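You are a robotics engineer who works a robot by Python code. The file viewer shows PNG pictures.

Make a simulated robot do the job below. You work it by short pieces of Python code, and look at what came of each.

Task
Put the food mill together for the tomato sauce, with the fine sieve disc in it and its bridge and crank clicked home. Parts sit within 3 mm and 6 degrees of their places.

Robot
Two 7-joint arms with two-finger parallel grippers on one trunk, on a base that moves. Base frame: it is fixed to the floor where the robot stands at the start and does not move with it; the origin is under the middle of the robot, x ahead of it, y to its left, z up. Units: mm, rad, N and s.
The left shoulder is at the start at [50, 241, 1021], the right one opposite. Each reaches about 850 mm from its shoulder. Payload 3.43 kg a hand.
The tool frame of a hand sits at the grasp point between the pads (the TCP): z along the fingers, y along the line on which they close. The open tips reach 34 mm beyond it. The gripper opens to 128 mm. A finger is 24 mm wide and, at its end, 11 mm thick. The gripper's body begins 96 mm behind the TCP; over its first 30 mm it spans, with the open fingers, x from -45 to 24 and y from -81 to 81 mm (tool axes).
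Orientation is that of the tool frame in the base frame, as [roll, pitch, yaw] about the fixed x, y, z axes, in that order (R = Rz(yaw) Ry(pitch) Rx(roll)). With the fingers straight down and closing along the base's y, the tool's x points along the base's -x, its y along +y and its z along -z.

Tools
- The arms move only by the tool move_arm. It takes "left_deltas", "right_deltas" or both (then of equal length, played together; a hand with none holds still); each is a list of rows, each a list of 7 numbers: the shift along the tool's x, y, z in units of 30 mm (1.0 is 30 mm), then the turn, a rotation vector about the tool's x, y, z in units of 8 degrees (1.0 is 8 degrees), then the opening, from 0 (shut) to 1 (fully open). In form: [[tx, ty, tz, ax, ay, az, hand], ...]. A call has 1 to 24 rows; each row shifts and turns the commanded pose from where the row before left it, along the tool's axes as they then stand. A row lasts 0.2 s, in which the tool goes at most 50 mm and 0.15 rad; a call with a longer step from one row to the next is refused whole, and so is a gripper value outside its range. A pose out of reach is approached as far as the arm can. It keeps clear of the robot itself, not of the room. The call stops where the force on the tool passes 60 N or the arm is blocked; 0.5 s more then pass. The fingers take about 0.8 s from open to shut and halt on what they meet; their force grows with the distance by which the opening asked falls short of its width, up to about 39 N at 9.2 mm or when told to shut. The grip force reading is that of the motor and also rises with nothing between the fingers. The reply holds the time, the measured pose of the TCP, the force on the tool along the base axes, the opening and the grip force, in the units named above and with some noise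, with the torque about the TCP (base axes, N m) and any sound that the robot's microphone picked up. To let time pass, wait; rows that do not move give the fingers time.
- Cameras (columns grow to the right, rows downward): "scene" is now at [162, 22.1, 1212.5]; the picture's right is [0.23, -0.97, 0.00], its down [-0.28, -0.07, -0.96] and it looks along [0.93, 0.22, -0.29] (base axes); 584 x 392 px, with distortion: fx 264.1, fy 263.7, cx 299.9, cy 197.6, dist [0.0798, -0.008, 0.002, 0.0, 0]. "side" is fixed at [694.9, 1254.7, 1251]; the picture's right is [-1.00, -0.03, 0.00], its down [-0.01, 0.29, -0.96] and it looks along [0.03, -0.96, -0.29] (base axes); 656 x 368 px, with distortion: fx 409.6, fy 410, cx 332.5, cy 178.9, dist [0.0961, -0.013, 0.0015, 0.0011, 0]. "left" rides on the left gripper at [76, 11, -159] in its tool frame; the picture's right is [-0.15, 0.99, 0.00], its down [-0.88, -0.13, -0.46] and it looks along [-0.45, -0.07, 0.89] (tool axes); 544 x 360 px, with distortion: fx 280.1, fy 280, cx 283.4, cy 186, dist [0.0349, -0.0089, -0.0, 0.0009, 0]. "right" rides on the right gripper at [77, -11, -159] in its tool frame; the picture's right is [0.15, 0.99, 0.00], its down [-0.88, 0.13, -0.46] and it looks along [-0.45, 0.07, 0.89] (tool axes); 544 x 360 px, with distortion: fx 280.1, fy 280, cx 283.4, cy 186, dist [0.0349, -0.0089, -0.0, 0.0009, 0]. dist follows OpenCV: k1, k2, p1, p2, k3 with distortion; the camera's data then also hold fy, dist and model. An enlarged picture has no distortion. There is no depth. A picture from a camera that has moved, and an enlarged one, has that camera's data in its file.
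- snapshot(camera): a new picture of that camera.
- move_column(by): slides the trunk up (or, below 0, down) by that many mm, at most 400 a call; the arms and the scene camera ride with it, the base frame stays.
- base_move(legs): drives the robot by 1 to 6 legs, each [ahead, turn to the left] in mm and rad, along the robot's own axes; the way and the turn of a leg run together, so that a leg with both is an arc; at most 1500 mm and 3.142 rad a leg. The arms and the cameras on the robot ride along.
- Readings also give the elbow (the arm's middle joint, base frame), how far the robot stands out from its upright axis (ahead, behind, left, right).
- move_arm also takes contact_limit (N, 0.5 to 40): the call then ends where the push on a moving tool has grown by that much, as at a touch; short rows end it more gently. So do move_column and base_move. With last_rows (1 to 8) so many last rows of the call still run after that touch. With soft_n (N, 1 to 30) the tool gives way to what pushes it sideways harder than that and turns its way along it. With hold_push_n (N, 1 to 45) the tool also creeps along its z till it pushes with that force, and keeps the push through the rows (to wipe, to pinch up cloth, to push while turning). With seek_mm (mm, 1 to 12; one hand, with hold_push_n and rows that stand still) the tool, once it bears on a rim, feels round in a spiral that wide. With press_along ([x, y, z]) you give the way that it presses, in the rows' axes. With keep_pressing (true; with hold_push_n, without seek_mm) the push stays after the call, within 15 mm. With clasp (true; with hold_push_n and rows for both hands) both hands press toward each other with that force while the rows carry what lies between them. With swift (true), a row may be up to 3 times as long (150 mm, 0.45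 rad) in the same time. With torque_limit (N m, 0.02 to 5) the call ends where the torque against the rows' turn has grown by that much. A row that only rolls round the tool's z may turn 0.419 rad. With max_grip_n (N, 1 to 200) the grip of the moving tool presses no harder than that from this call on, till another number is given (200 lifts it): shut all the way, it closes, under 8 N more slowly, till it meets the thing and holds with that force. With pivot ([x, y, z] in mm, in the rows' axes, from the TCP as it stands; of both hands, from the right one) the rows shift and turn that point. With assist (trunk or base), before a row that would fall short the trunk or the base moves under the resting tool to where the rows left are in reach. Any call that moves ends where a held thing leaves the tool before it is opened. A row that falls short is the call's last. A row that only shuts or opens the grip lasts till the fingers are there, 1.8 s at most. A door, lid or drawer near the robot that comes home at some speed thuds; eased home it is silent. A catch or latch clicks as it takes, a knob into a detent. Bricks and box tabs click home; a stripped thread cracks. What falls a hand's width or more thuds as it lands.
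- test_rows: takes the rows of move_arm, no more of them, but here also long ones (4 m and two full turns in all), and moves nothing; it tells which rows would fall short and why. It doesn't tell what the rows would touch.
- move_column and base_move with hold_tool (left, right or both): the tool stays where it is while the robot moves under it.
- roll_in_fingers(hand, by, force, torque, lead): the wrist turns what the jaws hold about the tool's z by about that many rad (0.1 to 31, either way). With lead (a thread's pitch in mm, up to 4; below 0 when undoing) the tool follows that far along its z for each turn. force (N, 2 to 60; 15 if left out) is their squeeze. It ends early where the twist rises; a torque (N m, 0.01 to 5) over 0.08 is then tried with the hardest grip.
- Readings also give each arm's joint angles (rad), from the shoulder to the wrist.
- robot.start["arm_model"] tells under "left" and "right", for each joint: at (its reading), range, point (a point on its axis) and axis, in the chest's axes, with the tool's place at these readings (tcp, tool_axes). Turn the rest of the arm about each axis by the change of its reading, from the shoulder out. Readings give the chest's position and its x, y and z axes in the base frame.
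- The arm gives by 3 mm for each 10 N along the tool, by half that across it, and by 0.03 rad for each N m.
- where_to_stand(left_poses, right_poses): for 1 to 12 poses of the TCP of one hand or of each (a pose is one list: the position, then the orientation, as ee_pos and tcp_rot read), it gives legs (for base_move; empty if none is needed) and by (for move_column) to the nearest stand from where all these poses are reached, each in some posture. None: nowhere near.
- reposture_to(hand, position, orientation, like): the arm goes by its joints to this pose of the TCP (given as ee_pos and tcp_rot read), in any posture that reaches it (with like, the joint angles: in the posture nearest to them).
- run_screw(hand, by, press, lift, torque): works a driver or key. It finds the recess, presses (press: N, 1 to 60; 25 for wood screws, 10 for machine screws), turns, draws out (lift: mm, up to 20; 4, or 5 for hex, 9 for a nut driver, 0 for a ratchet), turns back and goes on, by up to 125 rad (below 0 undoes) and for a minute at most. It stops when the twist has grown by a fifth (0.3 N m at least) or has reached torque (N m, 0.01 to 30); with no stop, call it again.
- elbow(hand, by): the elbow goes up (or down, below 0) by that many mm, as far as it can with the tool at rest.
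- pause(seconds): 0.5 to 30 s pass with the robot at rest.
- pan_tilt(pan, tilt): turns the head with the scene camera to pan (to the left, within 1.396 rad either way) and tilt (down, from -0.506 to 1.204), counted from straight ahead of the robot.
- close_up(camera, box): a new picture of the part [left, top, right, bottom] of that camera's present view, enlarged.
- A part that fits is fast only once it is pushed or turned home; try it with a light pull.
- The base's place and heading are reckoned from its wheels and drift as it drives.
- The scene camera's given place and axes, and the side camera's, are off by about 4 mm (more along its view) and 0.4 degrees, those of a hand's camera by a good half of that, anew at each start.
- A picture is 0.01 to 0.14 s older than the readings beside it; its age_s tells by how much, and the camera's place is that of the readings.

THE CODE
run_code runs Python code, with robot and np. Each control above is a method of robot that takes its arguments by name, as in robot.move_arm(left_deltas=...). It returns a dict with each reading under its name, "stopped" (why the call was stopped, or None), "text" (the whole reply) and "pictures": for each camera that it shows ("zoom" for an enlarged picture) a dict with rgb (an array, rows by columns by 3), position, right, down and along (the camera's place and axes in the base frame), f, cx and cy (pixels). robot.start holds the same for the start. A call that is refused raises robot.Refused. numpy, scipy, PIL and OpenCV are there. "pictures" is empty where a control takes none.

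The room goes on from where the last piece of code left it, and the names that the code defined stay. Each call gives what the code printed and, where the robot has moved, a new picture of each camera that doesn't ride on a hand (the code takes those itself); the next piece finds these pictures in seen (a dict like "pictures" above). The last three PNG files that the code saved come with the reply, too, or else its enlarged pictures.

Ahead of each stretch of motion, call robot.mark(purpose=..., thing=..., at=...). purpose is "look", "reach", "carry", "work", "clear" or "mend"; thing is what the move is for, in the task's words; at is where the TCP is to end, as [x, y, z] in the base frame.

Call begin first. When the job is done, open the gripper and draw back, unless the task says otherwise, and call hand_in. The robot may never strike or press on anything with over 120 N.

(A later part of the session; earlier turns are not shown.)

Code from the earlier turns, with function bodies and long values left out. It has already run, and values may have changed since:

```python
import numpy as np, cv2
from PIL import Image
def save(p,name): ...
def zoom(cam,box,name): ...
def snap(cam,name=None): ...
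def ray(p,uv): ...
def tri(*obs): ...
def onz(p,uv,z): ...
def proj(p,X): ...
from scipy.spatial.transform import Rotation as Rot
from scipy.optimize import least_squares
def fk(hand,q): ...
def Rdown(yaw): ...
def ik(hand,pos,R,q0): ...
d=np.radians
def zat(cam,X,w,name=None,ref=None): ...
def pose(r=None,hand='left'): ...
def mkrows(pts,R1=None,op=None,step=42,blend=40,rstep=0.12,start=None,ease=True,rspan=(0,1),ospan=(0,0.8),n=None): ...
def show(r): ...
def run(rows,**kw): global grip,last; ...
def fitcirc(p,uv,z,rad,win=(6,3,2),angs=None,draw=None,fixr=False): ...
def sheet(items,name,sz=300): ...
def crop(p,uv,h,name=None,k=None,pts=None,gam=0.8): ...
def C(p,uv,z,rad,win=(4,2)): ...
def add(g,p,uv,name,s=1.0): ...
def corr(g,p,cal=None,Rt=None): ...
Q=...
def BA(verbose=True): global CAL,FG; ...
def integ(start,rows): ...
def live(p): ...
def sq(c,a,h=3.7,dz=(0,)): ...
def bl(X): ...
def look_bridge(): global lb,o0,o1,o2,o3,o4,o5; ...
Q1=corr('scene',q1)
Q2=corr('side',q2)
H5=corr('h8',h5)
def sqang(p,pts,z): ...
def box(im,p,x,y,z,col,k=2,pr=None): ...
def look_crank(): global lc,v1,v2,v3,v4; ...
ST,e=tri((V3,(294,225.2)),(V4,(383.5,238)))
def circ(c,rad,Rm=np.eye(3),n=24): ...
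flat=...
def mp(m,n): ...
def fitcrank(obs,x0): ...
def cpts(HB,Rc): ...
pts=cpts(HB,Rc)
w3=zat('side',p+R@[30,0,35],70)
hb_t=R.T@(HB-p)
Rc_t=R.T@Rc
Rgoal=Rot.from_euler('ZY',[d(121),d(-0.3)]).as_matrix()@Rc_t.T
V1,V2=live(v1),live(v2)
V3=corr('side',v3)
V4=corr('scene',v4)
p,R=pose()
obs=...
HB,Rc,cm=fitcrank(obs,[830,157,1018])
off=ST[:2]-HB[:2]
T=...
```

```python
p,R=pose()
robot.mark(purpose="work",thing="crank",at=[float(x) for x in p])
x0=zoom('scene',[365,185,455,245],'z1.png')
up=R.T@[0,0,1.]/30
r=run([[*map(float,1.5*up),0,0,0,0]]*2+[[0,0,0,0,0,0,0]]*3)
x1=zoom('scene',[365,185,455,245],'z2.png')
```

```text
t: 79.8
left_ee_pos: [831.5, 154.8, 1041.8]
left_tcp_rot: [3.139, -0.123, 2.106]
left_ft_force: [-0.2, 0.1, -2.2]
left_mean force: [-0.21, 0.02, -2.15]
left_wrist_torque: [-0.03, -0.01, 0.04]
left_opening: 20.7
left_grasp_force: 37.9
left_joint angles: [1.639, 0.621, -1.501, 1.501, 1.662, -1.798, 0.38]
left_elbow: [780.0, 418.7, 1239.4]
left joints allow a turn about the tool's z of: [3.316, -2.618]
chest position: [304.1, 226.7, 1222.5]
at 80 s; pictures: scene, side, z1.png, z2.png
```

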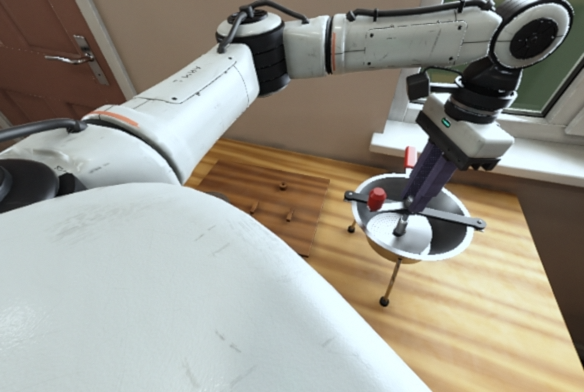

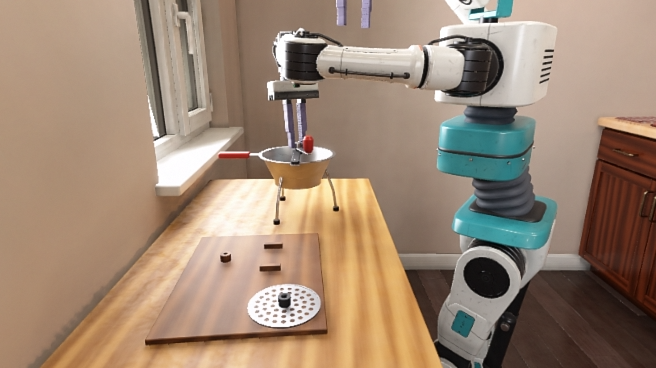

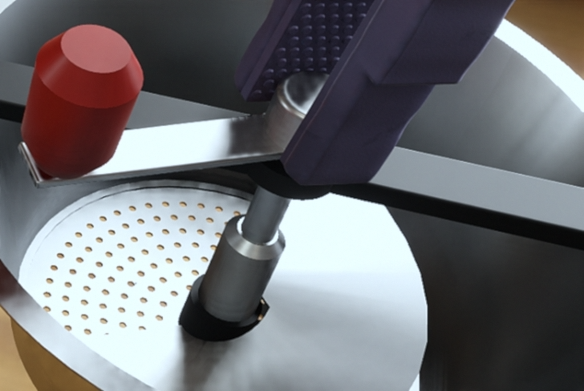

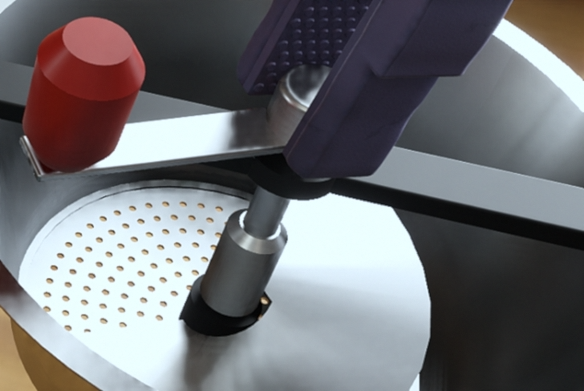

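```python
r=run([[*map(float,-2.0*up),0,0,0,0]]*2+[[0,0,0,0,0,0,0]])
p,R=pose()
if p[2]<1039.6:
    robot.mark(purpose="clear",thing="crank",at=[790,330,1190])
    r=run([[0,0,0,0,0,0,0.5]])
    p,R=pose()
    rows=mkrows([[p[0],p[1],1150],[790,330,1190]],Rdown(d(130)),op=1.0,blend=45,step=36,rspan=(0.2,1),ospan=(0.3,0.9))
    t=robot.test_rows(left_deltas=rows)['text']; print(t)
    if t.startswith('every'): r=run(rows)
y1=zoom('scene',[335,145,495,275],'z1.png')
y2=zat('side',[830,157,985],95,'z2.png')
y3=zat('left',[830,157,985],200,'z3.png')
```

```text
t: 80.5
left_ee_pos: [831.5, 155.1, 1039.3]
left_tcp_rot: [3.139, -0.117, 2.107]
left_ft_force: [0.5, -1.1, 1.0]
left_wrist_torque: [-0.06, -0.04, -0.03]
left_opening: 20.7
left_grasp_force: 38.1
left_joint angles: [1.632, 0.625, -1.501, 1.504, 1.658, -1.791, 0.38]
left_elbow: [776.3, 421.6, 1241.0]
left joints allow a turn about the tool's z of: [3.316, -2.618]
chest position: [303.9, 226.5, 1222.6]
t: 81.3
left_ee_pos: [830.9, 155.2, 1037.8]
left_tcp_rot: [3.139, -0.117, 2.107]
left_ft_force: [0.0, -0.3, -0.7]
left_mean force: [0.4, -0.84, 0.72]
left_wrist_torque: [-0.02, 0.01, 0.0]
left_opening: 64.1
left_grasp_force: 0.1
left_joint angles: [1.63, 0.625, -1.501, 1.506, 1.656, -1.789, 0.38]
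left_elbow: [778.0, 423.1, 1237.3]
left joints allow a turn about the tool's z of: [3.316, -2.618]
chest position: [303.9, 226.7, 1222.5]
every row is in reach
t: 83.8
left_ee_pos: [789.5, 330.7, 1191.4]
left_tcp_rot: [-3.137, -0.004, 2.267]
left_ft_force: [0.2, 0.1, -0.3]
left_wrist_torque: [0.01, 0.02, 0.03]
left_opening: 125.7
left_grasp_force: 0.0
left_joint angles: [2.171, 1.157, -1.611, 1.883, 1.986, -1.974, 0.457]
left_elbow: [709.3, 586.8, 1303.3]
left joints allow a turn about the tool's z of: [3.491, -2.618]
chest position: [303.9, 226.7, 1222.3]
at 84 s; pictures: scene, side, z1.png, z2.png, z3.png
```

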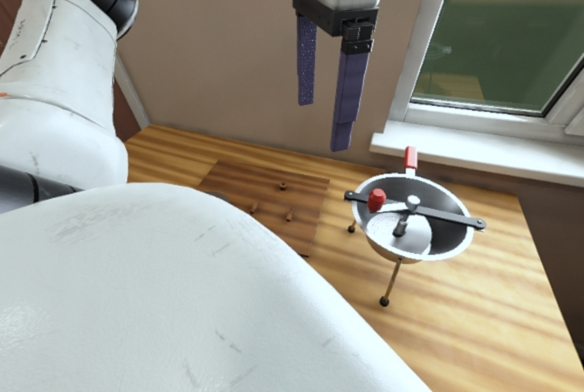

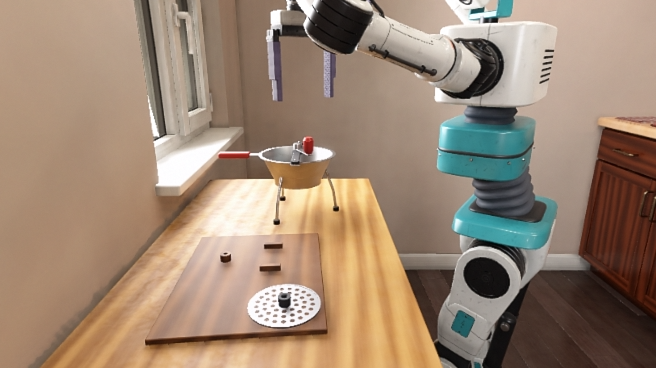

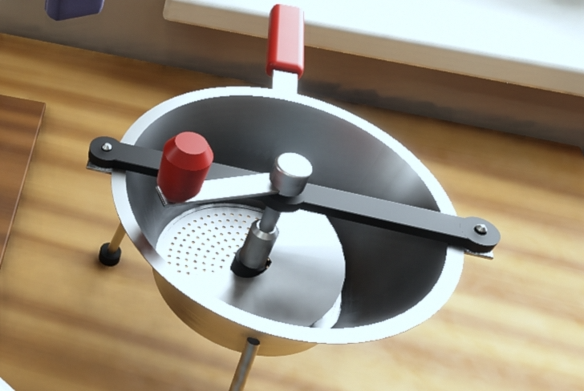

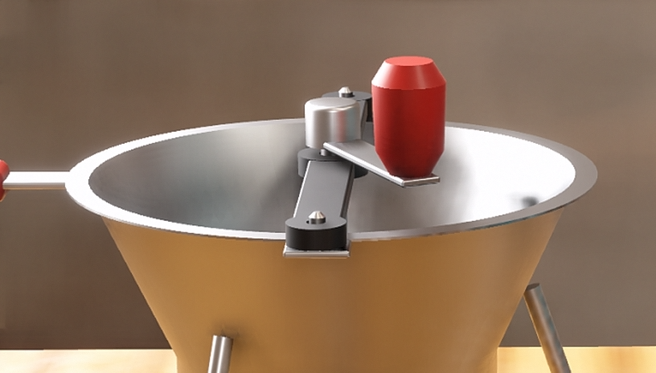

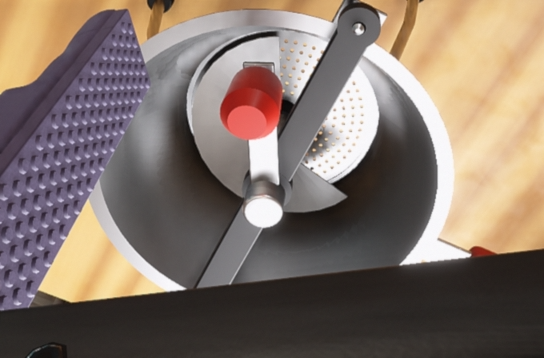

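```python
Y1=corr('scene',y1);Y2=corr('side',y2);Y3=live(y3)
ht,e=tri((Y1,(293,165)),(Y2,(332,102)),(Y3,(263,212)));print('hub top',ht,e)
kn,e=tri((Y1,(190,143)),(Y2,(408,61)),(Y3,(246,122)));print('knob',kn,e)
w=kn-ht;print('elev',np.degrees(np.arctan2(w[2],np.linalg.norm(w[:2]))))
print('pins',tri((Y1,(107,145.5)),(Y2,(317,211.5))),tri((Y1,(481,227)),(Y2,(345,87.5))))
x2=zoom('scene',[365,185,455,245],'z1.png')
x3=zat('scene',Q['pinR'],60,'z2.png')
```

```text
hub top [ 829.41  157.99 1017.95] [0.4, 0.4, 0.5]
knob [ 792.3   219.64 1047.22] [0.4, 0.7, 0.9]
elev 22.134353280217013
pins (array([ 821.71,  267.93, 1000.93]), [0.3, 0.3]) (array([ 837.71,   46.29, 1000.89]), [0.5, 0.5])
at 84 s; pictures: z1.png, z2.png
```

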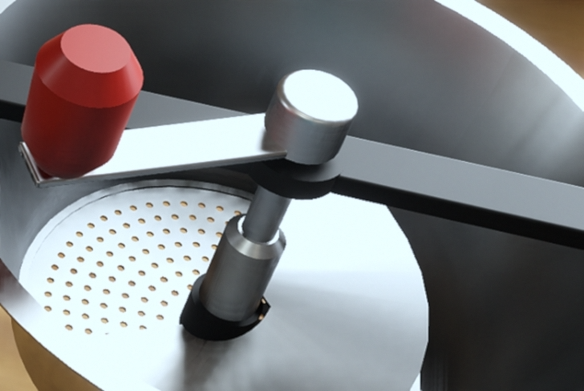

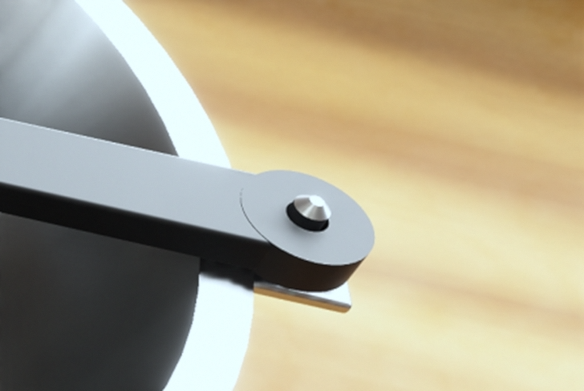

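Request:
hand_in()

```text
Handed in.
```

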